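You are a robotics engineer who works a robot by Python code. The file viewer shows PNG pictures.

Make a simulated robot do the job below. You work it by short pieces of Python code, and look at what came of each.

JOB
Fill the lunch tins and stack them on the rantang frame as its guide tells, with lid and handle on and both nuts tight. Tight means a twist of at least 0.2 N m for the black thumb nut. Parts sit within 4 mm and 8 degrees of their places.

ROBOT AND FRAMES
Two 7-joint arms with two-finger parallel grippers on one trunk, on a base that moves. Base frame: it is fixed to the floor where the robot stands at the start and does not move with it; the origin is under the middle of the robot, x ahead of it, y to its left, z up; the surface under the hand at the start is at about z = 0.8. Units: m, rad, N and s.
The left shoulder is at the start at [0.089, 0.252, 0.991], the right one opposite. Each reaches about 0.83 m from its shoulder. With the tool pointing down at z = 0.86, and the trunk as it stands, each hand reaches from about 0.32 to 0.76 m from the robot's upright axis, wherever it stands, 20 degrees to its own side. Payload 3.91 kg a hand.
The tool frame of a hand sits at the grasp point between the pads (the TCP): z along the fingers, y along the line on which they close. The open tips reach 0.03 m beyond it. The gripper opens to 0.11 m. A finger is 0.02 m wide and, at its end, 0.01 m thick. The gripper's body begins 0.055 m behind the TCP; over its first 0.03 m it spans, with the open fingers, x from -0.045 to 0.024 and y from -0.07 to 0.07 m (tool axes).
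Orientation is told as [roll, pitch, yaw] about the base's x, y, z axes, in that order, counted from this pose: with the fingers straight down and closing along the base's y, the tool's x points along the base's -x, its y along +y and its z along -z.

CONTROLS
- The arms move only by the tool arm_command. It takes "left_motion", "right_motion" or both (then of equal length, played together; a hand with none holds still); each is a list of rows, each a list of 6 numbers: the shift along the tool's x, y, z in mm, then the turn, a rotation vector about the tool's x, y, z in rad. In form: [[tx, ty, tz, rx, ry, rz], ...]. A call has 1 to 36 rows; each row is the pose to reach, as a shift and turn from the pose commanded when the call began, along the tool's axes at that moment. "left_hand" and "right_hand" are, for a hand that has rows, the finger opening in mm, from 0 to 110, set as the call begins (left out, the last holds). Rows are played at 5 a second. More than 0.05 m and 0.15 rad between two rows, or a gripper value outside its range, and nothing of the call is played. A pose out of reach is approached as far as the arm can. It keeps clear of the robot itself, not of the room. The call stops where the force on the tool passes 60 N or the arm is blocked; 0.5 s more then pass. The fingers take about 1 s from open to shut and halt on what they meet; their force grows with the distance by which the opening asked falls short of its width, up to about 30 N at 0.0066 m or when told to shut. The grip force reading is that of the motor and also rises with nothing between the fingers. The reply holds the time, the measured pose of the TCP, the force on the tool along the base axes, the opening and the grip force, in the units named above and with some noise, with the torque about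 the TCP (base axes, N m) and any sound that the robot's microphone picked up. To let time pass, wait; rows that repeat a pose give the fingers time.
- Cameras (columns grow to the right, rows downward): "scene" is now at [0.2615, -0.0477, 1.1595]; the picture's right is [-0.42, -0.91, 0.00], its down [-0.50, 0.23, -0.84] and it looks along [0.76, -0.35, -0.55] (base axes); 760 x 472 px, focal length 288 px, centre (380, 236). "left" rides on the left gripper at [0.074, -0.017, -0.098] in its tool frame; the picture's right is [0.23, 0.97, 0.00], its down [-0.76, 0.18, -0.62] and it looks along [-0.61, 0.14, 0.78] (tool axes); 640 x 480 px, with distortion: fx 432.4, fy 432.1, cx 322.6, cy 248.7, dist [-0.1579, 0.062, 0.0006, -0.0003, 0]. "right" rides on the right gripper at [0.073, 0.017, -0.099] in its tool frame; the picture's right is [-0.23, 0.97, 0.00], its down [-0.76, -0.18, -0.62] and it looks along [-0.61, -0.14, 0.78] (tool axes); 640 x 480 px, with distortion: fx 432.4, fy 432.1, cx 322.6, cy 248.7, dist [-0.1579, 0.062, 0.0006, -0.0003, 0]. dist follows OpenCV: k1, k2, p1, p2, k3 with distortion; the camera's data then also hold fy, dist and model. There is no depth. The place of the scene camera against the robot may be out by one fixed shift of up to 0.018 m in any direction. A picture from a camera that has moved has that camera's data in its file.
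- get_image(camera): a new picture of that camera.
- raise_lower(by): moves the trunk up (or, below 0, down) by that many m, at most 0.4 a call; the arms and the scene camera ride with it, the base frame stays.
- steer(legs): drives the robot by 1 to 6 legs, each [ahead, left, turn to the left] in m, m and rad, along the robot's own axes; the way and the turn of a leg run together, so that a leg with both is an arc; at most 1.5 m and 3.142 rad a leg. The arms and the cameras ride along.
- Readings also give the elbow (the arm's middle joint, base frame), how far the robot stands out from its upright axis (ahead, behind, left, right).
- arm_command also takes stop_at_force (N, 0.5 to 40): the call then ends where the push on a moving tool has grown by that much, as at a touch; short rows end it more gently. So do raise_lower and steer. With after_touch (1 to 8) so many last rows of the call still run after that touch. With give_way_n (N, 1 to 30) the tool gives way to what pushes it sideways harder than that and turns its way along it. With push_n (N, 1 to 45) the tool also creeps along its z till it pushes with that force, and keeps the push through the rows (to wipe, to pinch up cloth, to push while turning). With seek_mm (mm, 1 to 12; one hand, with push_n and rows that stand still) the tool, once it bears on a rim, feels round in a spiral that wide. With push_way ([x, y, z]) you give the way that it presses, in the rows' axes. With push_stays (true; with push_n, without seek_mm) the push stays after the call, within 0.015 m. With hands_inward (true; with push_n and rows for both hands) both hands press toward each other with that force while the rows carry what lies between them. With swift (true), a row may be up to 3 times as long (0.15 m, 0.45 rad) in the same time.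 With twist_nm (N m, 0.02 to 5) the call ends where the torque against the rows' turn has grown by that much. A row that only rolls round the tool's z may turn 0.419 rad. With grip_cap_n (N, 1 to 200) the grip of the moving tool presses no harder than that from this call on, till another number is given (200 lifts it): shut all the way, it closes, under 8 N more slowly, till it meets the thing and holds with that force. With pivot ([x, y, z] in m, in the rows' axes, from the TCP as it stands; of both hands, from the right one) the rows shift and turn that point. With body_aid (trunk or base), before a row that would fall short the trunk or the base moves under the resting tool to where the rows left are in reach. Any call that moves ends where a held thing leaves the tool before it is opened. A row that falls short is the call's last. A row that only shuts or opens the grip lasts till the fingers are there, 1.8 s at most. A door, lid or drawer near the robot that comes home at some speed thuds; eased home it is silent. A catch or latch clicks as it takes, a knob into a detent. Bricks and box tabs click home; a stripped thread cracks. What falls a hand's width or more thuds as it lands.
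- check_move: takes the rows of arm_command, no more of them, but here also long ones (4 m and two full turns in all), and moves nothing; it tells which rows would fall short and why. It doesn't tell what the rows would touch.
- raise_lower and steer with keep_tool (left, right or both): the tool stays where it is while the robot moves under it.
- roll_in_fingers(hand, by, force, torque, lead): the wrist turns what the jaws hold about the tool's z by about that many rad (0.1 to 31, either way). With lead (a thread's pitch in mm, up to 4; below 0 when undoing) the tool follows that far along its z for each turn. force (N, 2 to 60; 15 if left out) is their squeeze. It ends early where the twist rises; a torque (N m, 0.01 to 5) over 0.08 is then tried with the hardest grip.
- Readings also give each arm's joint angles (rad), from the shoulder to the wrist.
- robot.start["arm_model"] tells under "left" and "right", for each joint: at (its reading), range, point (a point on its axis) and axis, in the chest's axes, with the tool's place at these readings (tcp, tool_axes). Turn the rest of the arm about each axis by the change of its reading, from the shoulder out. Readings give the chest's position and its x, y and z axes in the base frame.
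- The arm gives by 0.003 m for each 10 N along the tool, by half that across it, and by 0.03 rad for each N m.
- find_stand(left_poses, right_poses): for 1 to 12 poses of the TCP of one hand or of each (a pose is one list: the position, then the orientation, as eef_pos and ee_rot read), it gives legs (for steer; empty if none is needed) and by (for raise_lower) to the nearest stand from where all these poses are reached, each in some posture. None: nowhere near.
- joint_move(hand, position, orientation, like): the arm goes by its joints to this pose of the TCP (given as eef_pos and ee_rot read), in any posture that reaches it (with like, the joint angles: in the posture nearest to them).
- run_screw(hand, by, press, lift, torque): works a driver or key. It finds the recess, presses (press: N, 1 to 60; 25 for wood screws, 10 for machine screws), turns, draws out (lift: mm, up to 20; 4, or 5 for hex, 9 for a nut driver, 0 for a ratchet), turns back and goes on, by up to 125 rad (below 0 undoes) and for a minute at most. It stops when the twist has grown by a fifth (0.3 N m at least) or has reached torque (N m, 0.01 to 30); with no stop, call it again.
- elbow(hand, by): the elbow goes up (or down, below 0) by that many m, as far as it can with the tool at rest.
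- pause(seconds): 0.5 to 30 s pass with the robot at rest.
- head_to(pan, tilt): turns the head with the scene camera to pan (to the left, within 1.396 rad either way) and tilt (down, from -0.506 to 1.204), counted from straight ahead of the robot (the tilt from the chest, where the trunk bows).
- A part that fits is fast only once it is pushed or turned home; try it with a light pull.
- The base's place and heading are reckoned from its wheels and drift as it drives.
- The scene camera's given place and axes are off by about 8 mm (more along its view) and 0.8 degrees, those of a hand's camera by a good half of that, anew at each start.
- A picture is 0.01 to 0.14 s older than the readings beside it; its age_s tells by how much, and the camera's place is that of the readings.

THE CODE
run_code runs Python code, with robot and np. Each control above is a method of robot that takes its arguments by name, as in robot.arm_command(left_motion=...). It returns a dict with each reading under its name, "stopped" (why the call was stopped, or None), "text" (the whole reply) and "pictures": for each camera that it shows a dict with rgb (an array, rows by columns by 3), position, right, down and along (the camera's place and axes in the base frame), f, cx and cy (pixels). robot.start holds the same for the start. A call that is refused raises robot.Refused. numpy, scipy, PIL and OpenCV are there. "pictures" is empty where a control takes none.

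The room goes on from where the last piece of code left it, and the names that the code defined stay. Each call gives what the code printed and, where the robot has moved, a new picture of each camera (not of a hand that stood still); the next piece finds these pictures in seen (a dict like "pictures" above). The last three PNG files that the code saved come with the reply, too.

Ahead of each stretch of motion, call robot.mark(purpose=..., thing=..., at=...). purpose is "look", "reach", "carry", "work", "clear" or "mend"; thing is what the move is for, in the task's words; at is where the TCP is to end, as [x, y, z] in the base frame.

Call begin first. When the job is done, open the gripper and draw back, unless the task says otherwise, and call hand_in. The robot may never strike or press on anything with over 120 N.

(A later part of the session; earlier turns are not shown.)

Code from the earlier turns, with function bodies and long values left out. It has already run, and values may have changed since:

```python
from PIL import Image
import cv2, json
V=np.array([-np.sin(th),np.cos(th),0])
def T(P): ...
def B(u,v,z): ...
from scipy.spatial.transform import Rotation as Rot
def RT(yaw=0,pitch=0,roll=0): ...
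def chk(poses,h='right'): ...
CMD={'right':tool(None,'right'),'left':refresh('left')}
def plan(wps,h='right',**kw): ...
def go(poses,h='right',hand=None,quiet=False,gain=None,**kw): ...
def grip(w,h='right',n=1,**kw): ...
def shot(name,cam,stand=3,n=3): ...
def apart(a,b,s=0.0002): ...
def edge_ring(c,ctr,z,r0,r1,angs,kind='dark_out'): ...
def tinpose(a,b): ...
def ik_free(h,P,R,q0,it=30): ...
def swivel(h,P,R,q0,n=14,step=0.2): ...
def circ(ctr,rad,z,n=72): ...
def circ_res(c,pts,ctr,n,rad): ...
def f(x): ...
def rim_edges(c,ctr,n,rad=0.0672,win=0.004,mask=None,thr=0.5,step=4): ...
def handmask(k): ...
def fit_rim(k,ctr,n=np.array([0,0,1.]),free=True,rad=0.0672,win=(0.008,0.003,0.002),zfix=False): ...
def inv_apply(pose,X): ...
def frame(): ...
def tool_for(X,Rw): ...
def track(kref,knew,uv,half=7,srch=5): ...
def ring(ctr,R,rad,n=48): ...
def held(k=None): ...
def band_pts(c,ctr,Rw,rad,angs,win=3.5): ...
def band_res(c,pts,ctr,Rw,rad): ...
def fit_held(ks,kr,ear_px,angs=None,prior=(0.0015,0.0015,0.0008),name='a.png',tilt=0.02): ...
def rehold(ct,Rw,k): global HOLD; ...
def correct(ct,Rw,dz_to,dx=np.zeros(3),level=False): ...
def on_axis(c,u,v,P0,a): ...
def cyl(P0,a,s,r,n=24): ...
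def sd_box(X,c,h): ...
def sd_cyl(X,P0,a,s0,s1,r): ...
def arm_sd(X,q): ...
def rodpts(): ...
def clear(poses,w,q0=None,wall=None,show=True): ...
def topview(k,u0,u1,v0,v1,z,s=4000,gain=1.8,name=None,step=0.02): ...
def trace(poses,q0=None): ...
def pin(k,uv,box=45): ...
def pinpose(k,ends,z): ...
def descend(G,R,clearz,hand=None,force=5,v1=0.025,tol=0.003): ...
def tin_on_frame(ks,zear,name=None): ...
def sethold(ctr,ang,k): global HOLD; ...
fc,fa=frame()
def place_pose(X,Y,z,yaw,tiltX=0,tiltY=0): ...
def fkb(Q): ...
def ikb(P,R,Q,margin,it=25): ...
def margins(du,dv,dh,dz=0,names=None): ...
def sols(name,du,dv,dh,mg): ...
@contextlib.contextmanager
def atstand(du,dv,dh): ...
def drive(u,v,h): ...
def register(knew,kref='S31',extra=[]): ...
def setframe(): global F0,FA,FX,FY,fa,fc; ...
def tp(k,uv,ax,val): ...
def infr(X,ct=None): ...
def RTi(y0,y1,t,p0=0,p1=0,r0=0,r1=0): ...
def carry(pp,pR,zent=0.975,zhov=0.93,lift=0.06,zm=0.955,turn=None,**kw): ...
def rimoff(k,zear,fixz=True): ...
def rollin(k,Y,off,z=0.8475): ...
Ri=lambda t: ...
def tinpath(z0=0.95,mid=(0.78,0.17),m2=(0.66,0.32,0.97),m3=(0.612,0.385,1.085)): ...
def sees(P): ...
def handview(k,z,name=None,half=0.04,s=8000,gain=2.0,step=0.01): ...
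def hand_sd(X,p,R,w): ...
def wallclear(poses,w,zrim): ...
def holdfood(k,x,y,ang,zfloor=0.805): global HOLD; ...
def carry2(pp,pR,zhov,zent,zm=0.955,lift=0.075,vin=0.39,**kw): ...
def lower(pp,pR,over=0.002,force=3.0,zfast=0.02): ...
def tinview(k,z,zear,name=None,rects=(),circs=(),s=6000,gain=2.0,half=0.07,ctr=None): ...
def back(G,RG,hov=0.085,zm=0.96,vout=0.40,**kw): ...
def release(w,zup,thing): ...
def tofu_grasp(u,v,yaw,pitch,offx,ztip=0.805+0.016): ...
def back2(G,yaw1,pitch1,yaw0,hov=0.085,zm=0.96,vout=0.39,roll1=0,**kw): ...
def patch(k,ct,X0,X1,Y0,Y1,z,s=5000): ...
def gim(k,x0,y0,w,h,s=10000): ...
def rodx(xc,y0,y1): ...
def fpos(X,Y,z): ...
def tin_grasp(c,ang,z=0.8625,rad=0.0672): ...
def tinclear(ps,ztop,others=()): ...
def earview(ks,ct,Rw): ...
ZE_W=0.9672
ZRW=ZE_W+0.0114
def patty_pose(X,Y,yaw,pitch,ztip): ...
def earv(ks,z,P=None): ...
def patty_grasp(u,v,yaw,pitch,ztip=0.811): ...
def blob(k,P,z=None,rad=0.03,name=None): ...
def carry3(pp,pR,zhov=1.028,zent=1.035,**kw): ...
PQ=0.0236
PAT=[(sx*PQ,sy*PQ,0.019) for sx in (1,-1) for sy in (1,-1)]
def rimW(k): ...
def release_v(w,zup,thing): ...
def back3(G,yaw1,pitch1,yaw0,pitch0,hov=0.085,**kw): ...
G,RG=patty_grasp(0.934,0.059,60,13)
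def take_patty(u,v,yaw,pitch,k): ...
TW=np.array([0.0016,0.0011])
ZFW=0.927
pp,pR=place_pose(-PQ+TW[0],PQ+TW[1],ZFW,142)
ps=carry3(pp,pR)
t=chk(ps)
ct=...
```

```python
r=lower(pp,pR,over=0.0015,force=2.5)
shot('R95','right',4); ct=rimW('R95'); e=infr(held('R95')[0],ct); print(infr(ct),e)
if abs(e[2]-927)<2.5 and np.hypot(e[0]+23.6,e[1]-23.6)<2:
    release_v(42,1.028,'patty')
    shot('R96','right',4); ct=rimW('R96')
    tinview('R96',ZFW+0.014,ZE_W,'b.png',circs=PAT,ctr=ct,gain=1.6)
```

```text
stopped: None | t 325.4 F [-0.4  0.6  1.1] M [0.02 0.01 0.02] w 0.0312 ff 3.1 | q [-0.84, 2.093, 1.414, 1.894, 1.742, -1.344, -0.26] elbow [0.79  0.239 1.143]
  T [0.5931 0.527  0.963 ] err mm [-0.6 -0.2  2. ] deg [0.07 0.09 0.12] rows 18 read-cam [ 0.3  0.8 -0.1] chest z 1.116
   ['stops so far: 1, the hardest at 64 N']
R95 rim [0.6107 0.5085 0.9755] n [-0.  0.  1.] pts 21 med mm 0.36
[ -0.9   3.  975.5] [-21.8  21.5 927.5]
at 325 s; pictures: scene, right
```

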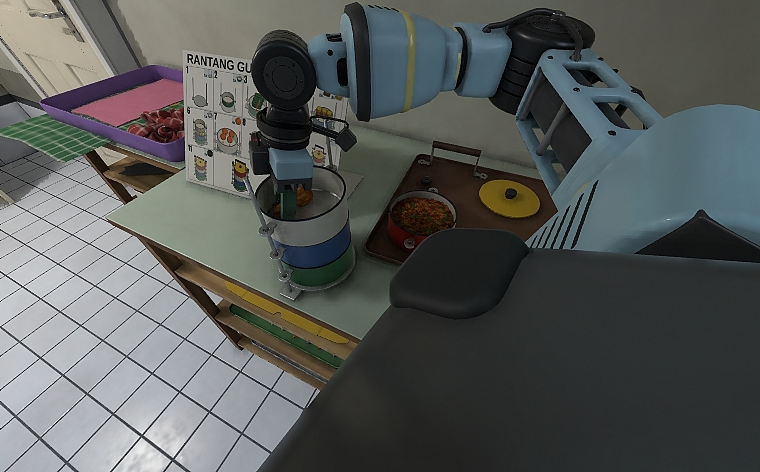

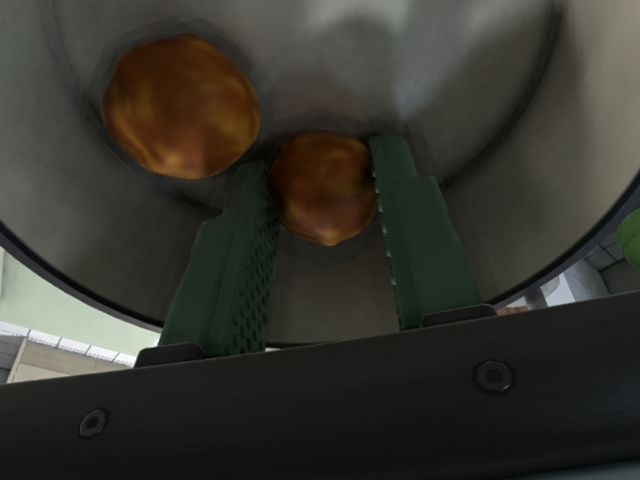

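```python
ct,_,_=fit_rim('R95',np.array([fc[0],fc[1],ZE_W+0.0083]),free=False,win=(0.004,0.002),zfix=False); e=infr(held('R95')[0],ct); print(infr(ct),e)
tinview('R95',ZFW+0.014,ZE_W,'a.png',circs=PAT,ctr=ct,gain=1.6)
if np.hypot(e[0]+23.6,e[1]-23.6)<2:
    release_v(42,1.028,'patty')
    shot('R96','right',4); ct=rimW('R96')
    tinview('R96',ZFW+0.014,ZE_W,'b.png',circs=PAT,ctr=ct,gain=1.6)
```

```text
R95 rim [0.6132 0.5058 0.9766] n [-0.  0.  1.] pts 21 med mm 0.1
[  1.6   0.3 976.6] [-24.3  24.2 927.5]
R96 rim [0.6131 0.5062 0.9755] n [-0. -0.  1.] pts 38 med mm 0.01
at 328 s; pictures: scene, right, a.png, b.png
```

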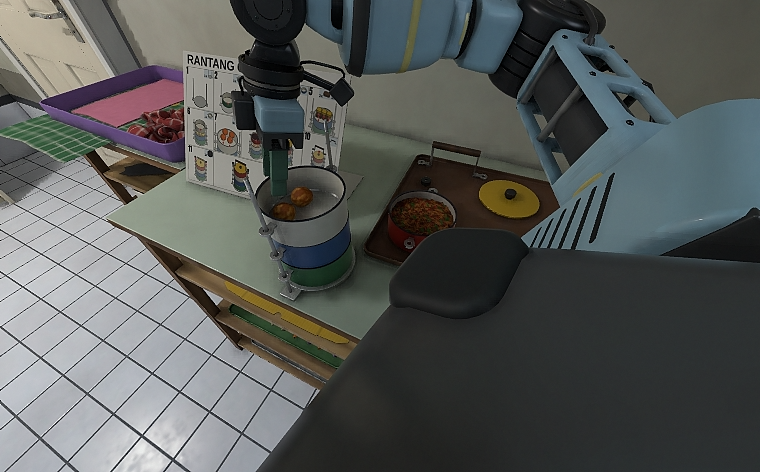

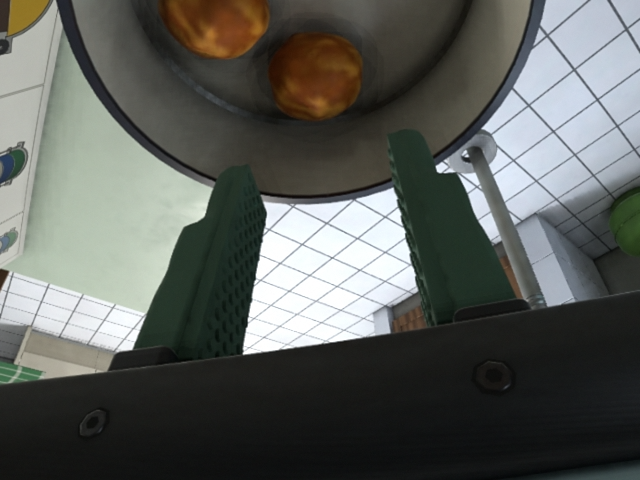

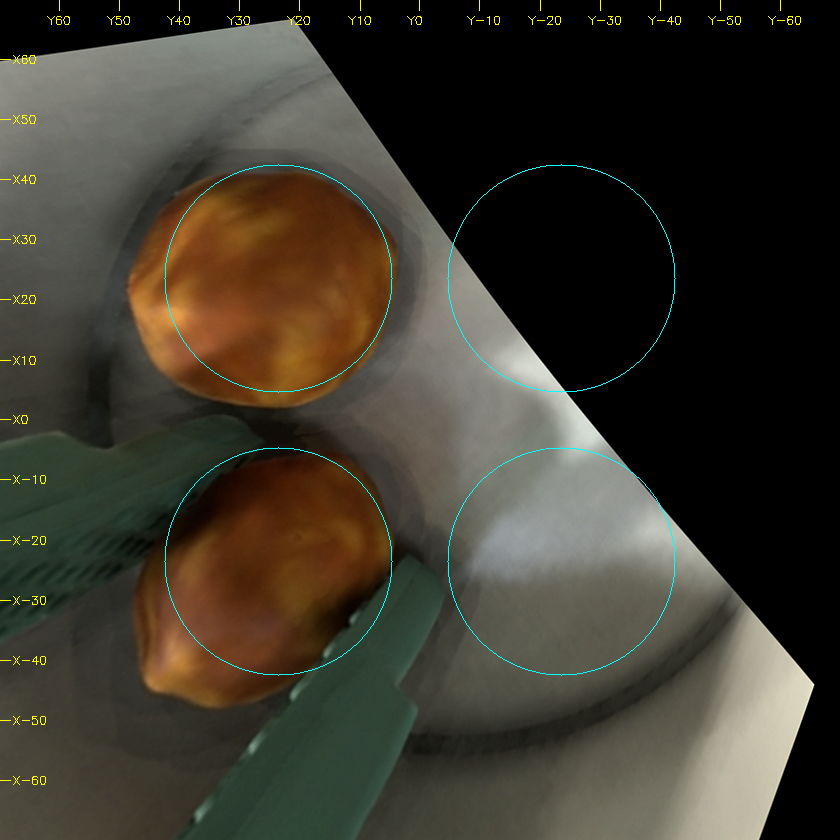

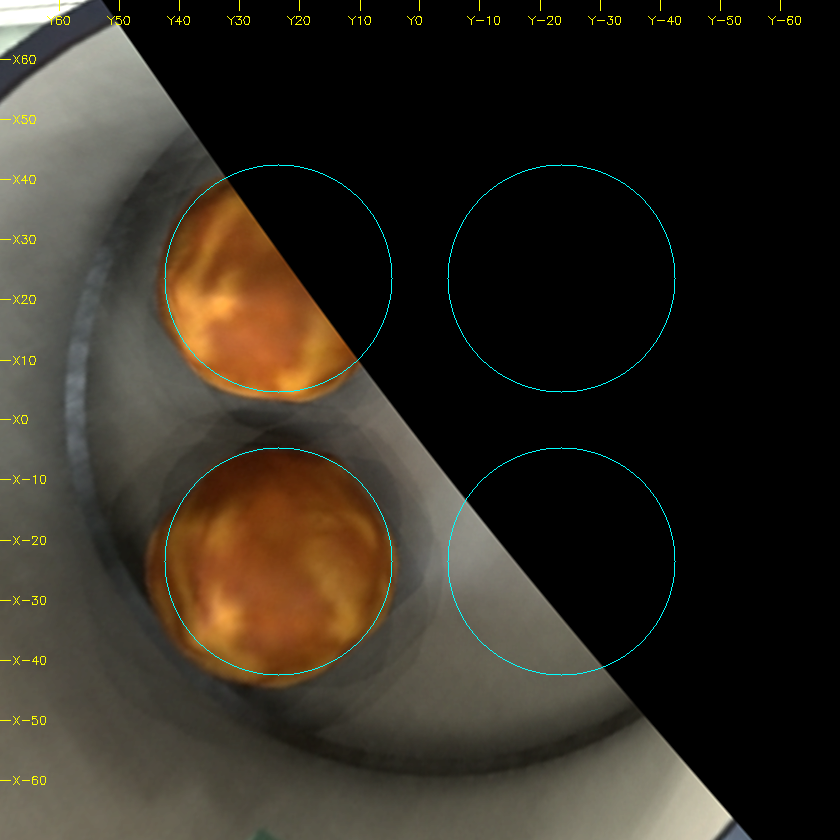

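```python
G,RG=patty_grasp(1.0555,-0.1845,105,-13,ztip=0.812)
ps=back3(G,105,-13,142,13); t=chk(ps+plan([(G,RG)],start=ps[-1])); print(len(ps),t); clear(ps+plan([(G,RG)],start=ps[-1]),0.046)
if t.startswith('every'):
    robot.mark(purpose='reach',thing='patty',at=[float(x) for x in G])
    r=go(ps,hand=45)
    shot('R97','right',4)
    topview('R97',0.99,1.12,-0.25,-0.12,0.8185,s=6000,gain=1.5,name='a.png',step=0.01)
```

```text
24 every row is in reach
{'body': 37.3, 'finger': 34.9, 'flange': 75.7, 'camera': 72.6, 'bracket': 88.1, 'stated': 33.3, 'wrist': 119.5, 'neck': 113.9, 'bulb': 101.1} q [-0.73  0.92  1.43  0.82  1.12 -1.47 -1.81] elbow [ 0.736 -0.112  1.047] joint margin 0.06 ik err 0.0001
stopped: None | t 332.8 F [ 0.  -0.5 -0.1] M [-0.01  0.    0.  ] w 0.0451 ff 0.2 | q [-0.908, 0.915, 1.641, 0.955, 1.162, -1.641, -1.751] elbow [ 0.731 -0.124  1.085]
  T [ 1.0502 -0.1612  0.9239] err mm [ 1.  -0.3 -0.1] deg [0.26 0.4  0.18] rows 24 read-cam [ 0.4 -0.8  0.2] chest z 1.1186
   ['stops so far: 1, the hardest at 64 N']
at 333 s; pictures: scene, right, a.png
```

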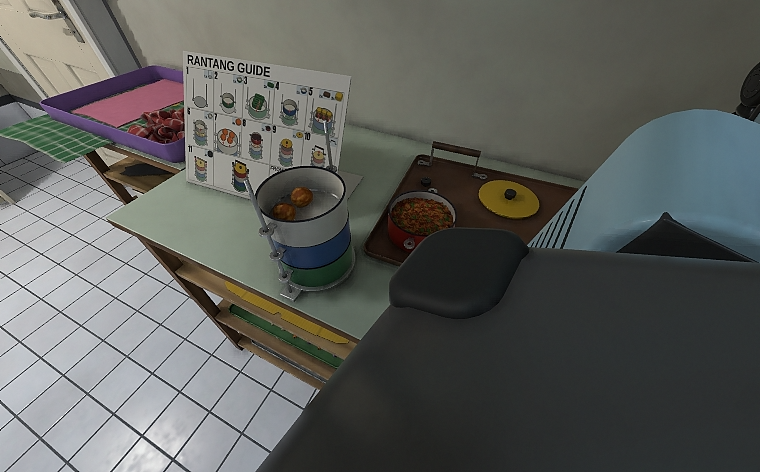

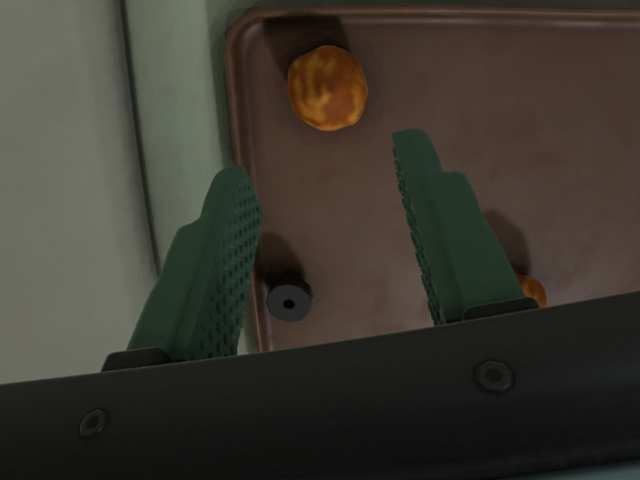

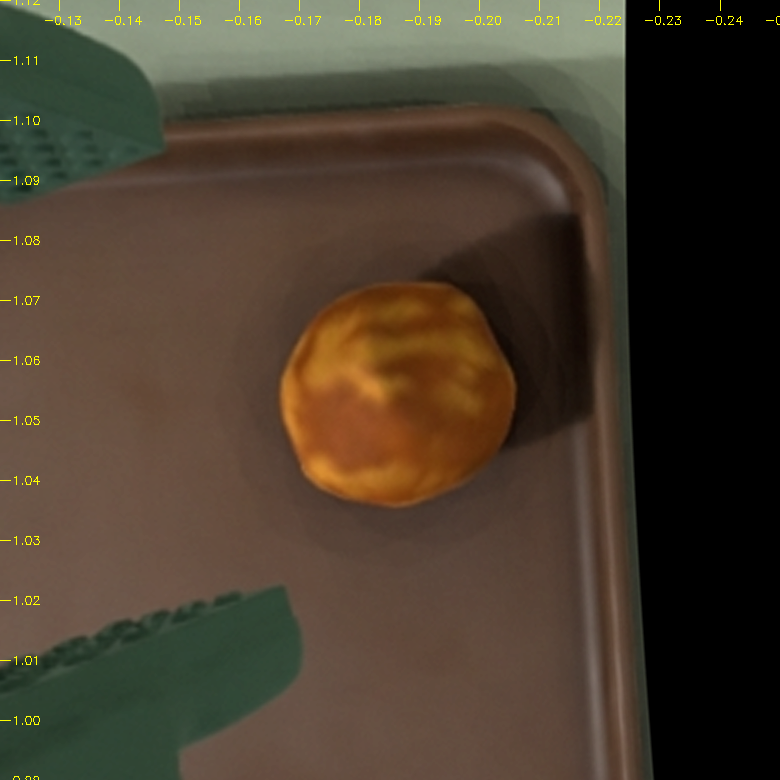

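```python
ok=take_patty(1.0545,-0.1865,105,-13,'R98')
```

```text
stopped: None | t 335.8 F [-0.7 -0.1 -0.4] M [ 0.02  0.02 -0.01] w 0.0451 ff 0.2 | q [-0.737, 0.923, 1.421, 0.819, 1.126, -1.464, -1.808] elbow [ 0.733 -0.112  1.047]
  T [ 1.0537 -0.1808  0.8407] err mm [0.5 0.9 0.4] deg [-0.34  0.01  0.22] rows 6 read-cam [-0.2 -0.3 -0.9] chest z 1.1186
   ['stops so far: 1, the hardest at 64 N']
stopped: None | t 337.4 F [ 0.5 -0.3  0.7] M [ 0.01 -0.    0.02] w 0.0324 ff 5.4 | q [-0.735, 0.918, 1.422, 0.826, 1.126, -1.463, -1.799] elbow [ 0.733 -0.113  1.048]
  T [ 1.0531 -0.1804  0.8401] err mm [-0.1  1.2 -0.1] deg [-0.07 -0.28 -0.13] rows 2 read-cam [ 0.4 -0.6 -0.3] chest z 1.1186
   ['stops so far: 1, the hardest at 64 N']
at 337 s; pictures: scene, right, a.png
```

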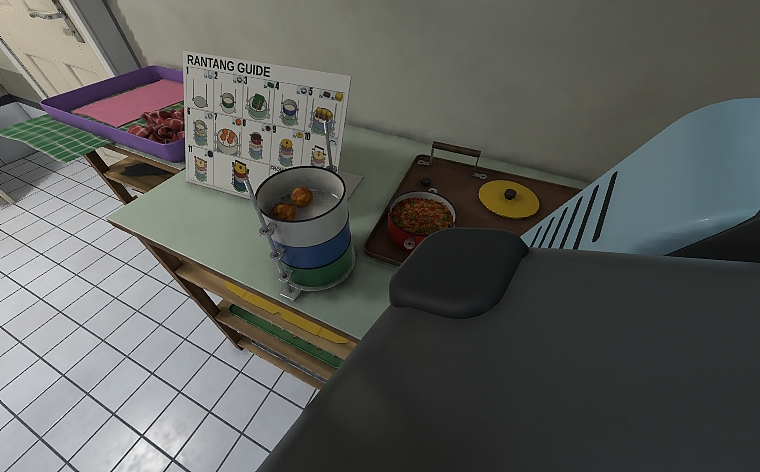

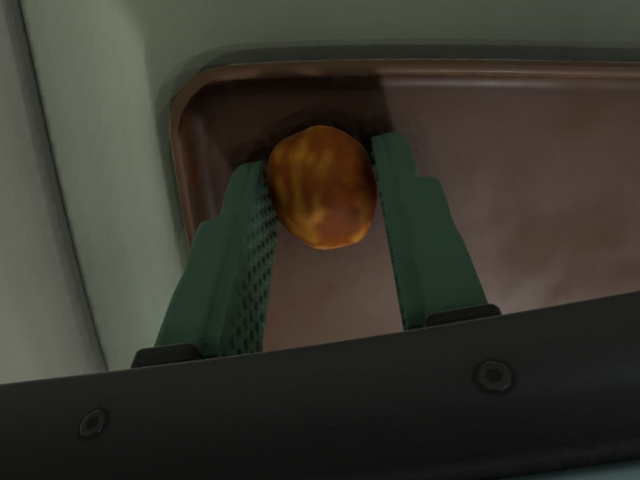

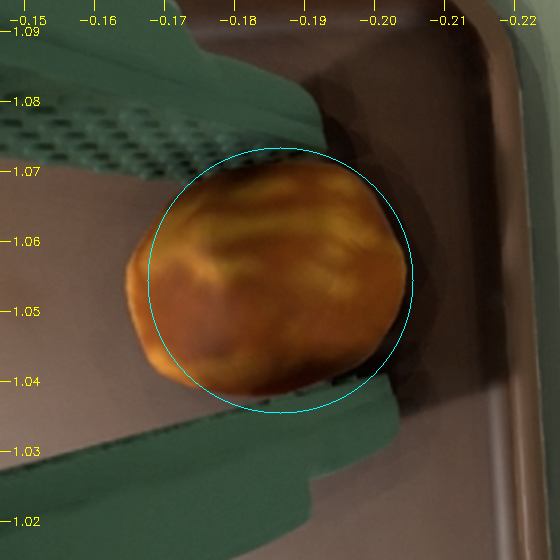

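```python
sethold(B(1.0545,-0.1853,0.805),105,'R98')
pp,pR=place_pose(PQ+TW[0],-PQ+TW[1],ZFW,129)
def carry3(pp,pR,zhov=1.028,zent=1.035,**kw):
    p,R=CMD['right']; a=T(p); b=T(pp); rv=Rot.from_matrix(pR@R.T).as_rotvec()
    Ri=lambda t:Rot.from_rotvec(rv*t).as_matrix()@R
    hov=pp+[0,0,zhov-pp[2]]
    wps=[(np.array([p[0],p[1],p[2]+0.065]),R),(B(0.86,max(0.17,a[1]+0.1),0.955),Ri(0.45)),(B(0.68,0.33,zent-0.02),Ri(0.92)),(B(0.62,0.41,zent),pR),(hov,pR)]
    return plan(wps,blend=0.025,**kw)
ps=carry3(pp,pR); t=chk(ps); print(len(ps),t); clear(ps+plan([(pp,pR)],start=ps[-1],v=0.005),0.042); print(wallclear([(pp,pR)],0.042,ZRW))
if t.startswith('every'):
    robot.mark(purpose='carry',thing='patty',at=[float(x) for x in pp])
    r=go(ps)
    shot('R99','right',4); ct=rimW('R99'); print(infr(ct),infr(held('R99')[0],ct))
    tinview('R99',ZFW+0.015,ZE_W,'b.png',circs=PAT,ctr=ct,gain=1.6)
```

```text
in hand [-3.1  0.1 35.4]
25 right hand would fall short: row 18, 19 (row 18: joint 1, 6 at its end (1 is at the shoulder); short by 0.01 m and 0.017 rad; another posture of the arm reaches the last pose; with body_aid the robot looks for a place from which the rows are in reach)
{'body': 12.7, 'finger': 27.6, 'flange': 39.8, 'camera': 64.1, 'bracket': 70.0, 'stated': 11.9, 'wrist': 71.3, 'neck': 60.1, 'bulb': 44.7} q [-0.83  2.18  1.38  1.84  1.7  -1.77  0.  ] elbow [0.776 0.263 1.153] joint margin 0.02 ik err 0.0
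6.4
at 337 s; pictures: scene
```

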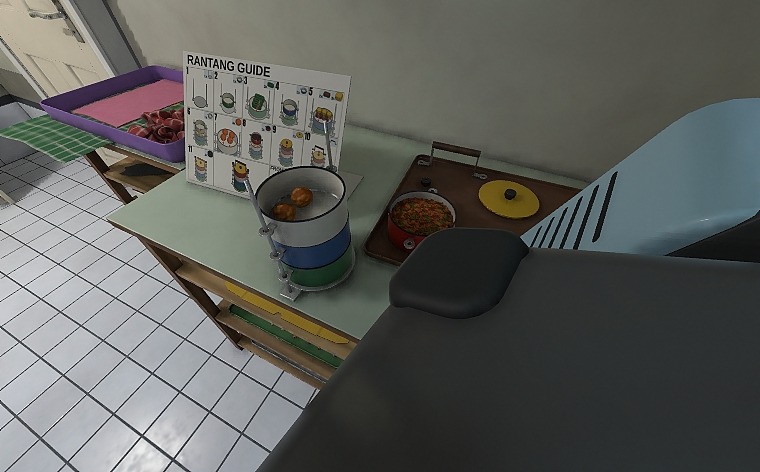

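```python
def carry4(pp,pR,y0,y1,zhov=1.028,zent=1.03,**kw):
    p,R=CMD['right']; a=T(p); b=T(pp); hov=pp+[0,0,zhov-pp[2]]
    Y=lambda t:y0+(y1-y0)*t
    wps=[(np.array([p[0],p[1],p[2]+0.065]),R),(B(0.86,max(0.17,a[1]+0.1),0.95),RT(Y(0.45),-3)),(B(0.68,0.33,zent-0.025),RT(Y(0.85),-2)),(B(0.62,0.41,zent),RT(Y(1),-7)),(hov,pR)]
    return plan(wps,blend=0.025,**kw)
ps=carry4(pp,pR,105,129); t=chk(ps+plan([(pp,pR)],start=ps[-1])); print(len(ps),t); clear(ps+plan([(pp,pR)],start=ps[-1],v=0.005),0.042)
if t.startswith('every'):
    robot.mark(purpose='carry',thing='patty',at=[float(x) for x in pp])
    r=go(ps)
    shot('R99','right',4); ct=rimW('R99'); print(infr(ct),infr(held('R99')[0],ct))
    tinview('R99',ZFW+0.015,ZE_W,'b.png',circs=PAT,ctr=ct,gain=1.6)
```

```text
25 every row is in reach
{'body': 12.7, 'finger': 27.6, 'flange': 39.8, 'camera': 64.1, 'bracket': 70.0, 'stated': 11.9, 'wrist': 71.3, 'neck': 61.5, 'bulb': 46.5} q [-0.79  2.18  1.34  1.84  1.71 -1.75  0.  ] elbow [0.775 0.262 1.159] joint margin 0.07 ik err 0.0
stopped: None | t 342.9 F [-0.4  0.4  0.3] M [-0.    0.03 -0.05] w 0.0313 ff 3.1 | q [-0.538, 2.231, 1.189, 1.792, 1.869, -1.772, -0.042] elbow [0.766 0.257 1.212]
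  T [0.634  0.4874 1.0272] err mm [ 0.5  0.5 -0.8] deg [ 0.21  0.03 -0.05] rows 25 read-cam [ 0.5  0.5 -0.8] chest z 1.1178
   ['stops so far: 1, the hardest at 64 N']
R99 rim [0.6133 0.5055 0.9755] n [0. 0. 1.] pts 49 med mm 0.07
[  1.7   0.  975.5] [ 23.9 -21.9 992. ]
at 343 s; pictures: scene, right, b.png
```

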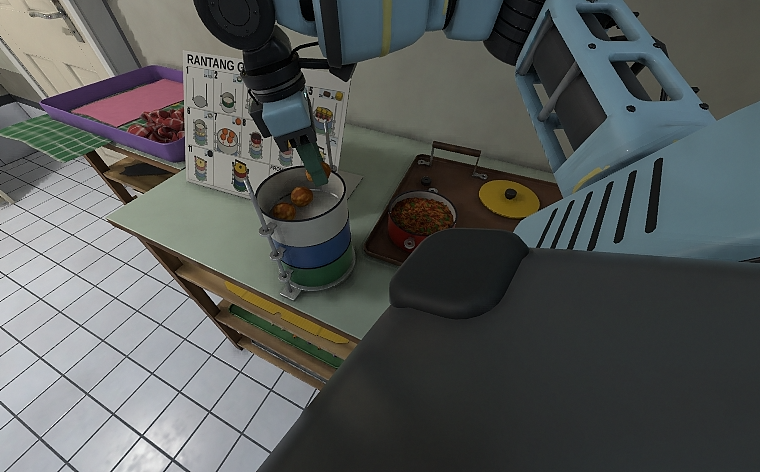

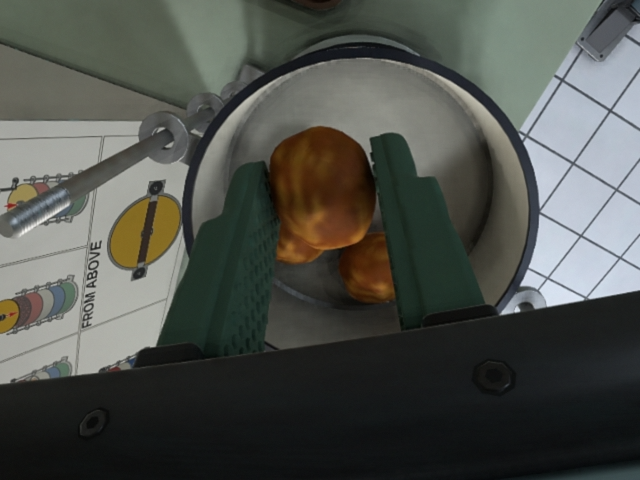

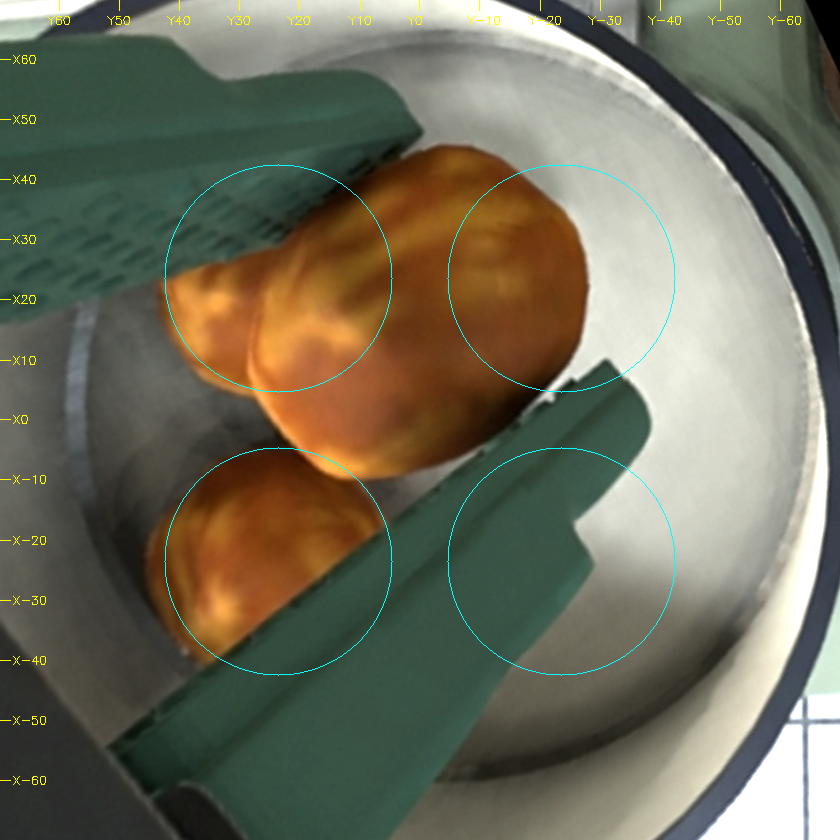

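```python
pp,pR=place_pose(PQ+0.0015,-PQ+0.0,ZFW,129)
r=lower(pp,pR,over=0.0015,force=2.5)
shot('R100','right',4); ct,_,_=fit_rim('R100',np.array([fc[0],fc[1],ZE_W+0.0083]),free=False,win=(0.004,0.002),zfix=False); e=infr(held('R100')[0],ct); print(infr(ct),e)
if abs(e[2]-927)<2.5 and np.hypot(e[0]-23.6,e[1]+23.6)<2:
    release_v(42,1.028,'patty')
    shot('R101','right',4); ct=rimW('R101')
    tinview('R101',ZFW+0.015,ZE_W,'b.png',circs=PAT,ctr=ct,gain=1.6)
```

```text
stopped: stopped in row 18 (right hand): the force on the tool changed by as much as was asked; the commanded pose now lies on the row's line, as far along as the tool got | t 347.2 F [ 1.3  0.8 -1. ] M [ 0.   -0.01  0.  ] w 0.0316 ff 3.1 | q [-0.623, 2.217, 1.115, 1.843, 1.785, -1.637, -0.016] elbow [0.771 0.26  1.191]
  T [0.6349 0.4862 0.9625] err mm [1.4 0.4 1.9] deg [ 0.28  0.04 -0.11] rows 18 read-cam [-0.1 -0.5  0.6] chest z 1.1177
   ['stops so far: 1, the hardest at 64 N']
R100 rim [0.6133 0.506  0.976 ] n [-0.  0.  1.] pts 43 med mm 0.09
[  1.7   0.5 976. ] [ 24.8 -23.5 927.4]
R101 rim [0.6133 0.5056 0.9755] n [0. 0. 1.] pts 41 med mm 0.09
at 349 s; pictures: scene, right, b.png
```

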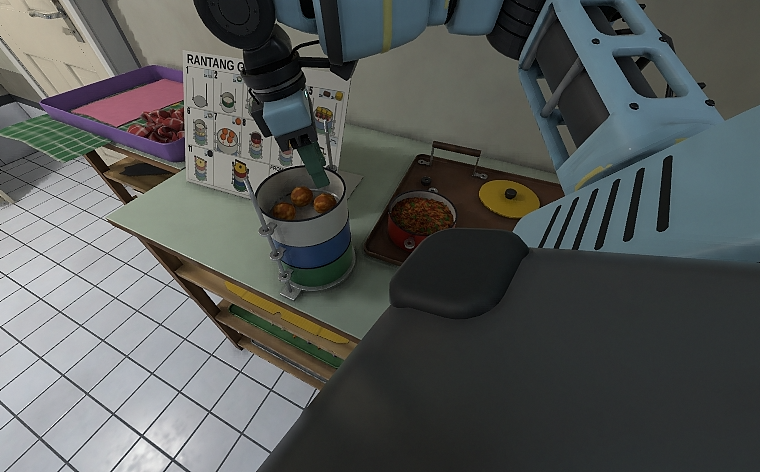

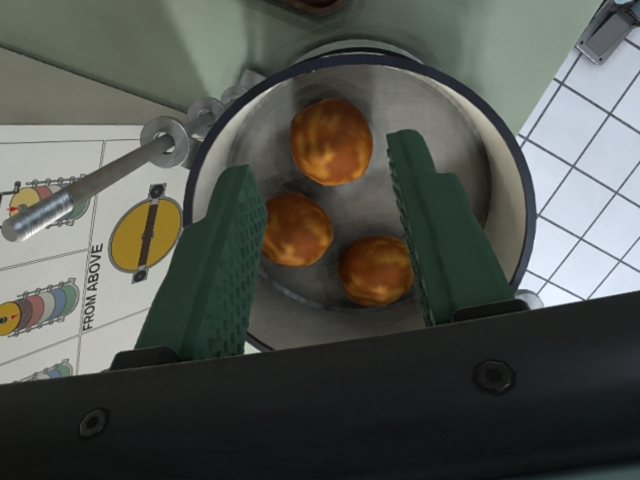

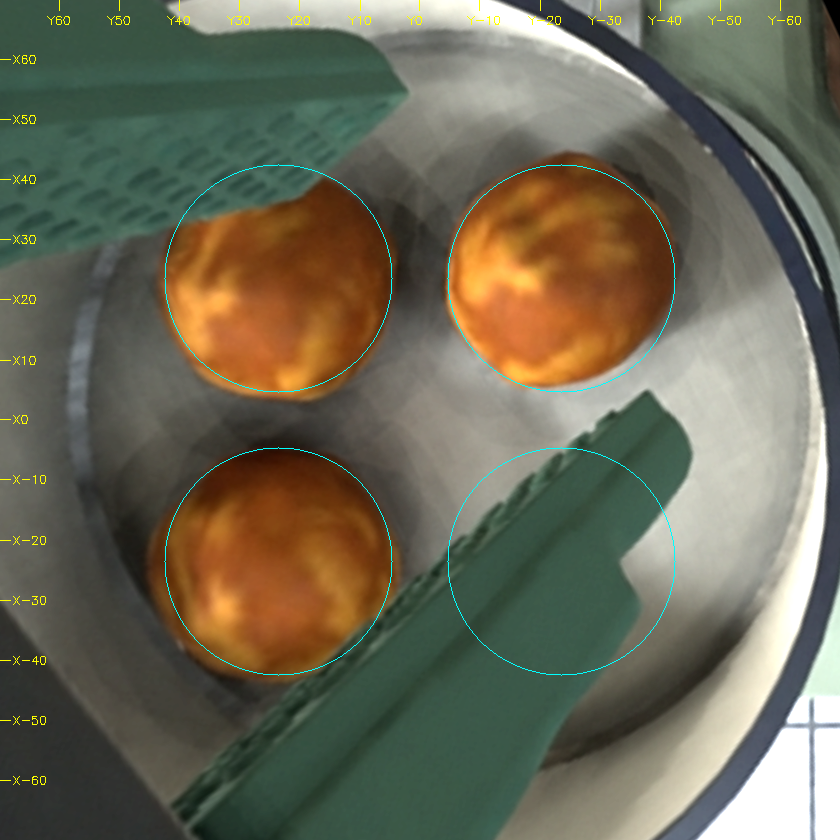

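```python
G,RG=patty_grasp(0.9412,-0.0745,70,-13); H=G-RG[:,2]*0.085
ps=plan([(B(0.63,0.41,1.028),RT(127,-7)),(B(0.70,0.31,0.995),RT(110,-2)),(B(0.84,0.15,0.945),RT(88,-3)),(H+[0,0,0.01]+0.015*V,RT(72,-11)),(H,RG)],blend=0.025)
t=chk(ps+plan([(G,RG)],start=ps[-1])); print(len(ps),t); clear(ps+plan([(G,RG)],start=ps[-1]),0.046)
if t.startswith('every'):
    robot.mark(purpose='reach',thing='patty',at=[float(x) for x in G])
    r=go(ps,hand=46)
    shot('R102','right',4)
    topview('R102',0.88,1.0,-0.135,-0.015,0.8195,s=6000,gain=1.5,name='a.png',step=0.01)
```

```text
19 every row is in reach
{'body': 30.1, 'finger': 31.6, 'flange': 80.5, 'camera': 116.6, 'bracket': 119.1, 'stated': 26.7, 'wrist': 128.3, 'neck': 123.4, 'bulb': 110.7} q [-0.74  0.69  1.38  1.57  1.18 -1.76 -0.71] elbow [ 0.678 -0.16   1.027] joint margin 0.02 ik err 0.0001
stopped: None | t 353.5 F [-0.3 -0.  -0.9] M [-0.02 -0.02  0.02] w 0.0457 ff 0.2 | q [-0.937, 0.761, 1.578, 1.592, 1.346, -1.852, -0.653] elbow [ 0.695 -0.157  1.081]
  T [ 0.9498 -0.0515  0.9239] err mm [0.3 0.3 0.9] deg [0.08 0.12 0.09] rows 19 read-cam [ 0.3  0.4 -0.1] chest z 1.1196
   ['stops so far: 1, the hardest at 64 N']
at 354 s; pictures: scene, right, a.png
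```

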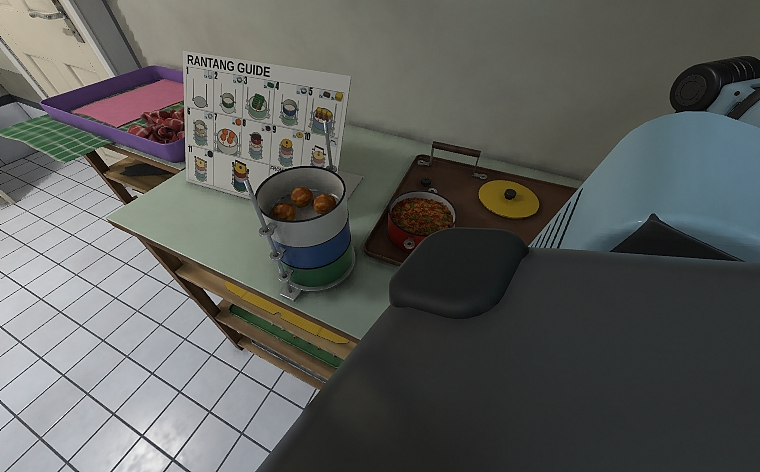

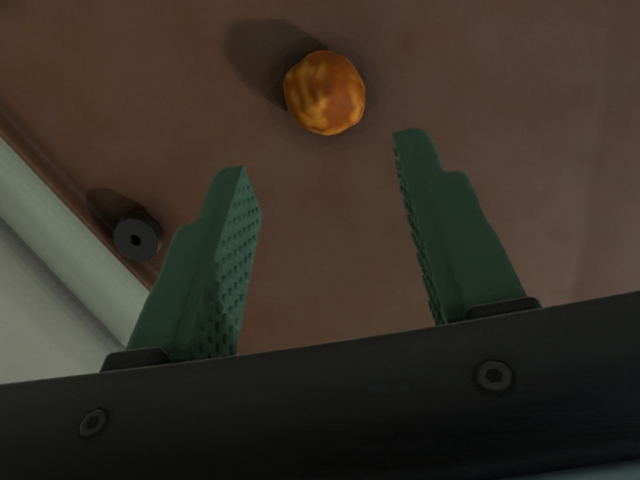

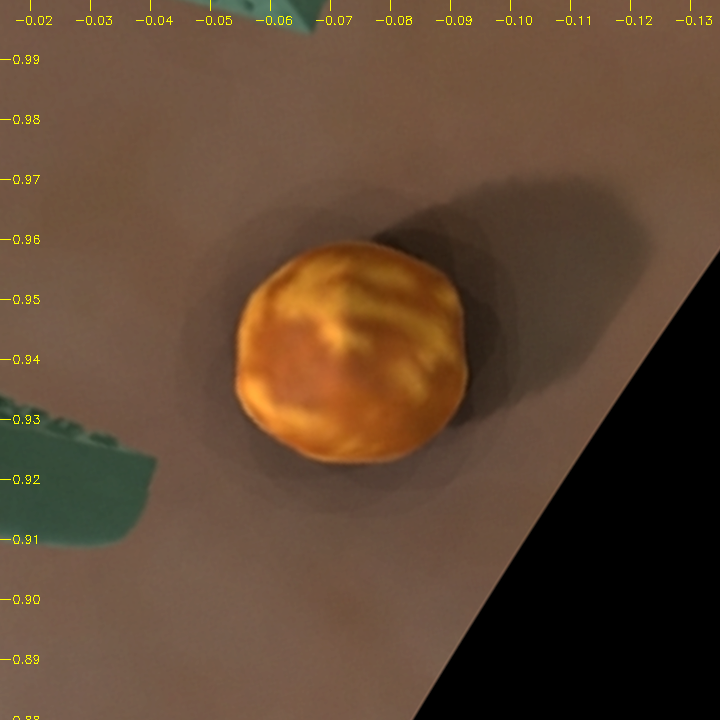

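```python
ok=take_patty(0.9403,-0.0757,70,-13,'R103')
```

```text
stopped: None | t 356.6 F [ 0.7 -1.2  0.2] M [-0.02  0.01  0.01] w 0.0457 ff 0.0 | q [-0.86, 0.702, 1.36, 1.578, 1.276, -1.663, -0.674] elbow [ 0.677 -0.164  1.054]
  T [ 0.9426 -0.0709  0.8405] err mm [0.5 0.1 0.3] deg [ 0.21 -0.32  0.09] rows 6 read-cam [-0.6 -0.2 -0.1] chest z 1.118
   ['stops so far: 1, the hardest at 64 N']
stopped: None | t 357.7 F [ 0.2 -0.5 -1.1] M [-0.03  0.01  0.02] w 0.035 ff 3.5 | q [-0.86, 0.702, 1.36, 1.578, 1.276, -1.663, -0.674] elbow [ 0.677 -0.164  1.054]
  T [ 0.9425 -0.0708  0.8404] err mm [0.5 0.2 0.2] deg [ 0.21 -0.32  0.09] rows 2 read-cam [-0.6 -0.2 -0.2] chest z 1.118
   ['stops so far: 1, the hardest at 64 N']
at 358 s; pictures: scene, right, a.png
```

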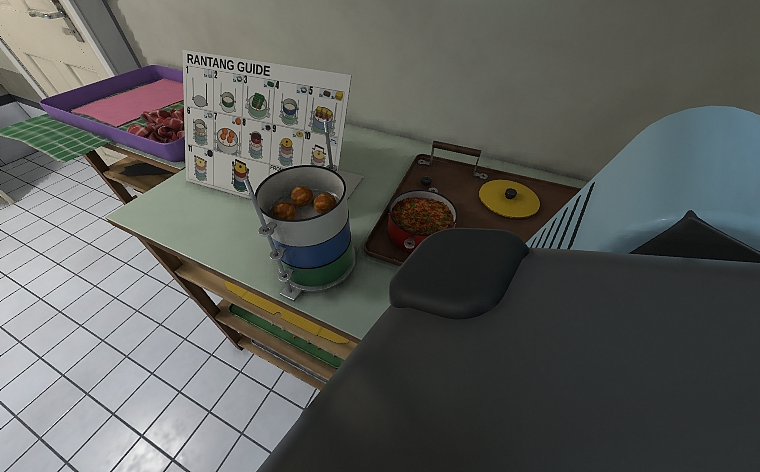

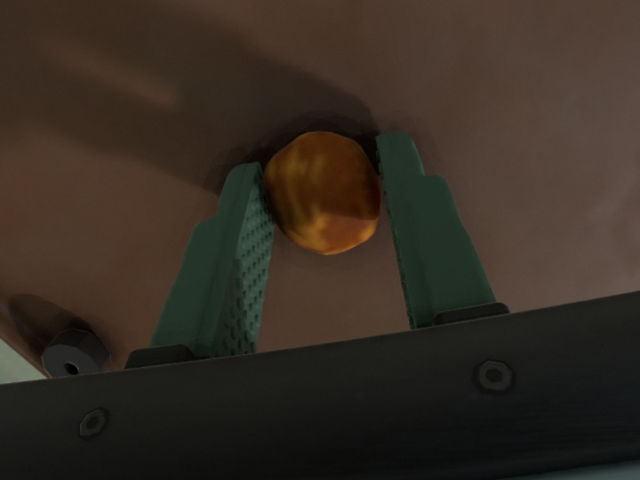

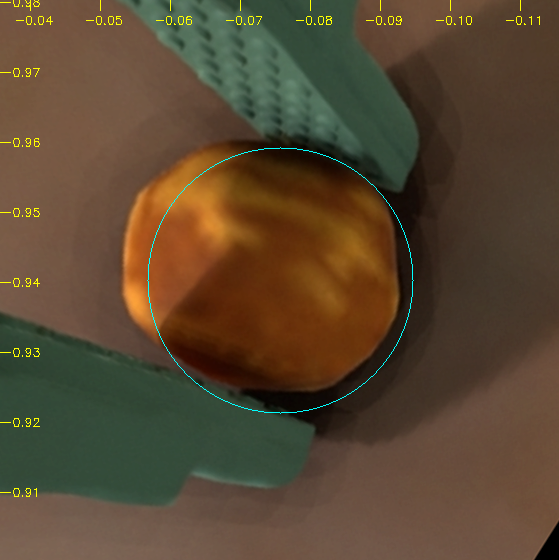

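```python
sethold(B(0.9419,-0.0734,0.805),70,'R103')
pp,pR=place_pose(-PQ+0.0015,-PQ+0.0005,ZFW,45)
ps=[CMD['right']]+carry4(pp,pR,70,45); t=chk(ps+plan([(pp,pR)],start=ps[-1])); print(len(ps),t); clear(ps+plan([(pp,pR)],start=ps[-1],v=0.005),0.042); print(wallclear([(pp,pR)],0.042,ZRW))
if t.startswith('every'):
    robot.mark(purpose='carry',thing='patty',at=[float(x) for x in pp])
    r=go(ps)
    shot('R104','right',4); ct=rimW('R104'); print(infr(ct),infr(held('R104')[0],ct))
    tinview('R104',ZFW+0.015,ZE_W,'b.png',circs=PAT,ctr=ct,gain=1.6)
```

```text
in hand [-5.2 -0.2 35.1]
23 every row is in reach
{'body': 17.6, 'finger': 30.6, 'flange': 42.1, 'camera': 34.1, 'bracket': 45.8, 'stated': 17.1, 'wrist': 60.8, 'neck': 54.1, 'bulb': 41.5} q [-0.91  2.14  1.49  1.85  1.88 -1.63  1.45] elbow [0.785 0.254 1.137] joint margin 0.12 ik err 0.0
8.8
stopped: None | t 362.7 F [-0.8  0.3 -1.2] M [-0.    0.01  0.04] w 0.0317 ff 3.5 | q [-0.742, 2.166, 1.478, 1.794, 1.998, -1.73, 1.459] elbow [0.778 0.255 1.168]
  T [0.5913 0.4857 1.0277] err mm [ 0.2  1.2 -0.3] deg [ 0.11 -0.25 -0.  ] rows 23 read-cam [-0.3 -0.6 -0.3] chest z 1.1146
   ['stops so far: 1, the hardest at 64 N']
R104 rim [0.6125 0.5066 0.9755] n [ 0. -0.  1.] pts 49 med mm 0.14
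[  0.9   1.1 975.5] [-22.7 -22.9 992.3]
at 363 s; pictures: scene, right, b.png
```

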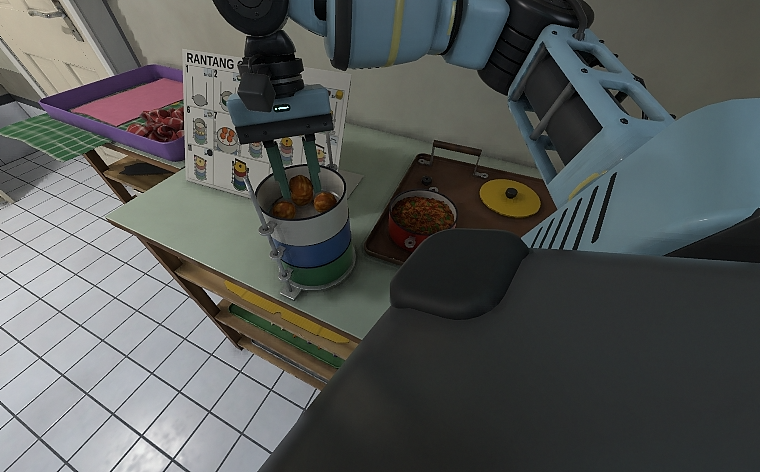

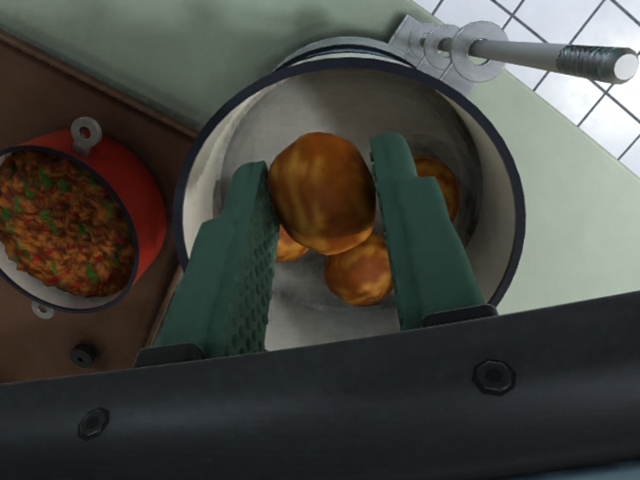

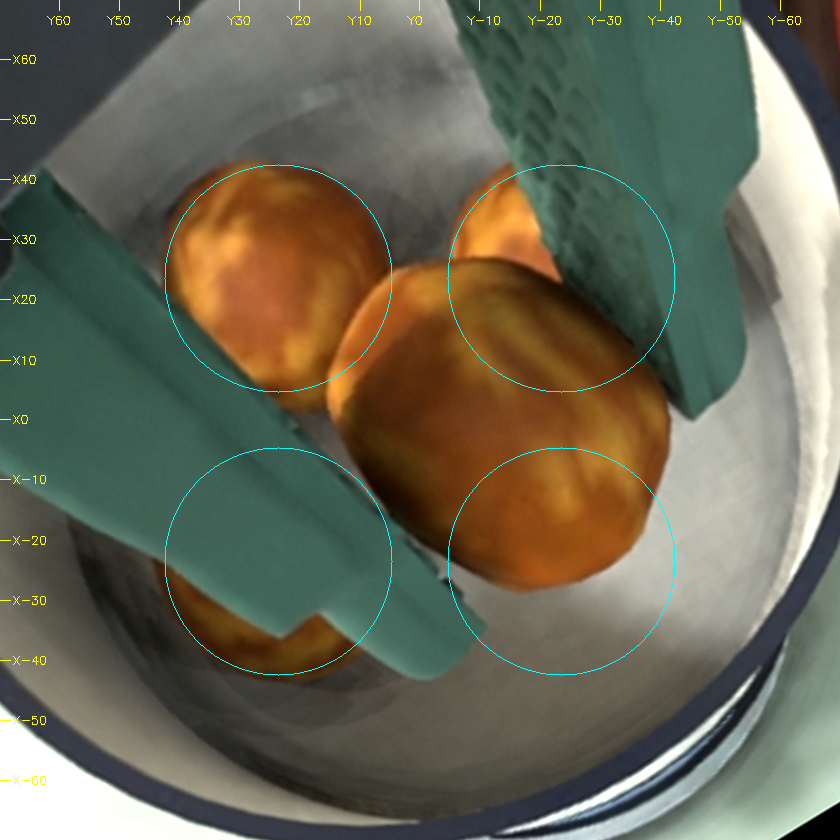

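```python
pp,pR=place_pose(-PQ+0.0009,-PQ+0.0003,ZFW,45)
r=lower(pp,pR,over=0.0015,force=2.5)
shot('R105','right',4); ct,_,_=fit_rim('R105',np.array([fc[0],fc[1],ZE_W+0.0083]),free=False,win=(0.004,0.002),zfix=False); e=infr(held('R105')[0],ct); print(infr(ct),e)
if abs(e[2]-927)<2.5 and np.hypot(e[0]+23.6,e[1]+23.6)<2:
    release_v(41,1.028,'patty')
    shot('R106','right',4); ct=rimW('R106')
    tinview('R106',ZFW+0.015,ZE_W,'b.png',circs=PAT,ctr=ct,gain=1.6)
```

```text
stopped: stopped in row 18 (right hand): the force on the tool changed by as much as was asked; the commanded pose now lies on the row's line, as far along as the tool got | t 367.0 F [-0.2 -0.8  0. ] M [-0.02 -0.02 -0.03] w 0.0317 ff 3.9 | q [-0.777, 2.147, 1.339, 1.85, 1.932, -1.567, 1.435] elbow [0.782 0.252 1.154]
  T [0.5904 0.4841 0.9623] err mm [-0.1 -0.3  1.4] deg [ 0.16 -0.23 -0.01] rows 18 read-cam [ 0.5 -1.1 -0.3] chest z 1.1144
   ['stops so far: 1, the hardest at 64 N']
R105 rim [0.6124 0.5062 0.9764] n [ 0. -0.  1.] pts 41 med mm 0.13
[  0.9   0.7 976.4] [-23.5 -24.2 926.9]
R106 rim [0.6133 0.5066 0.9755] n [ 0. -0.  1.] pts 42 med mm 0.24
at 369 s; pictures: scene, right, b.png
```

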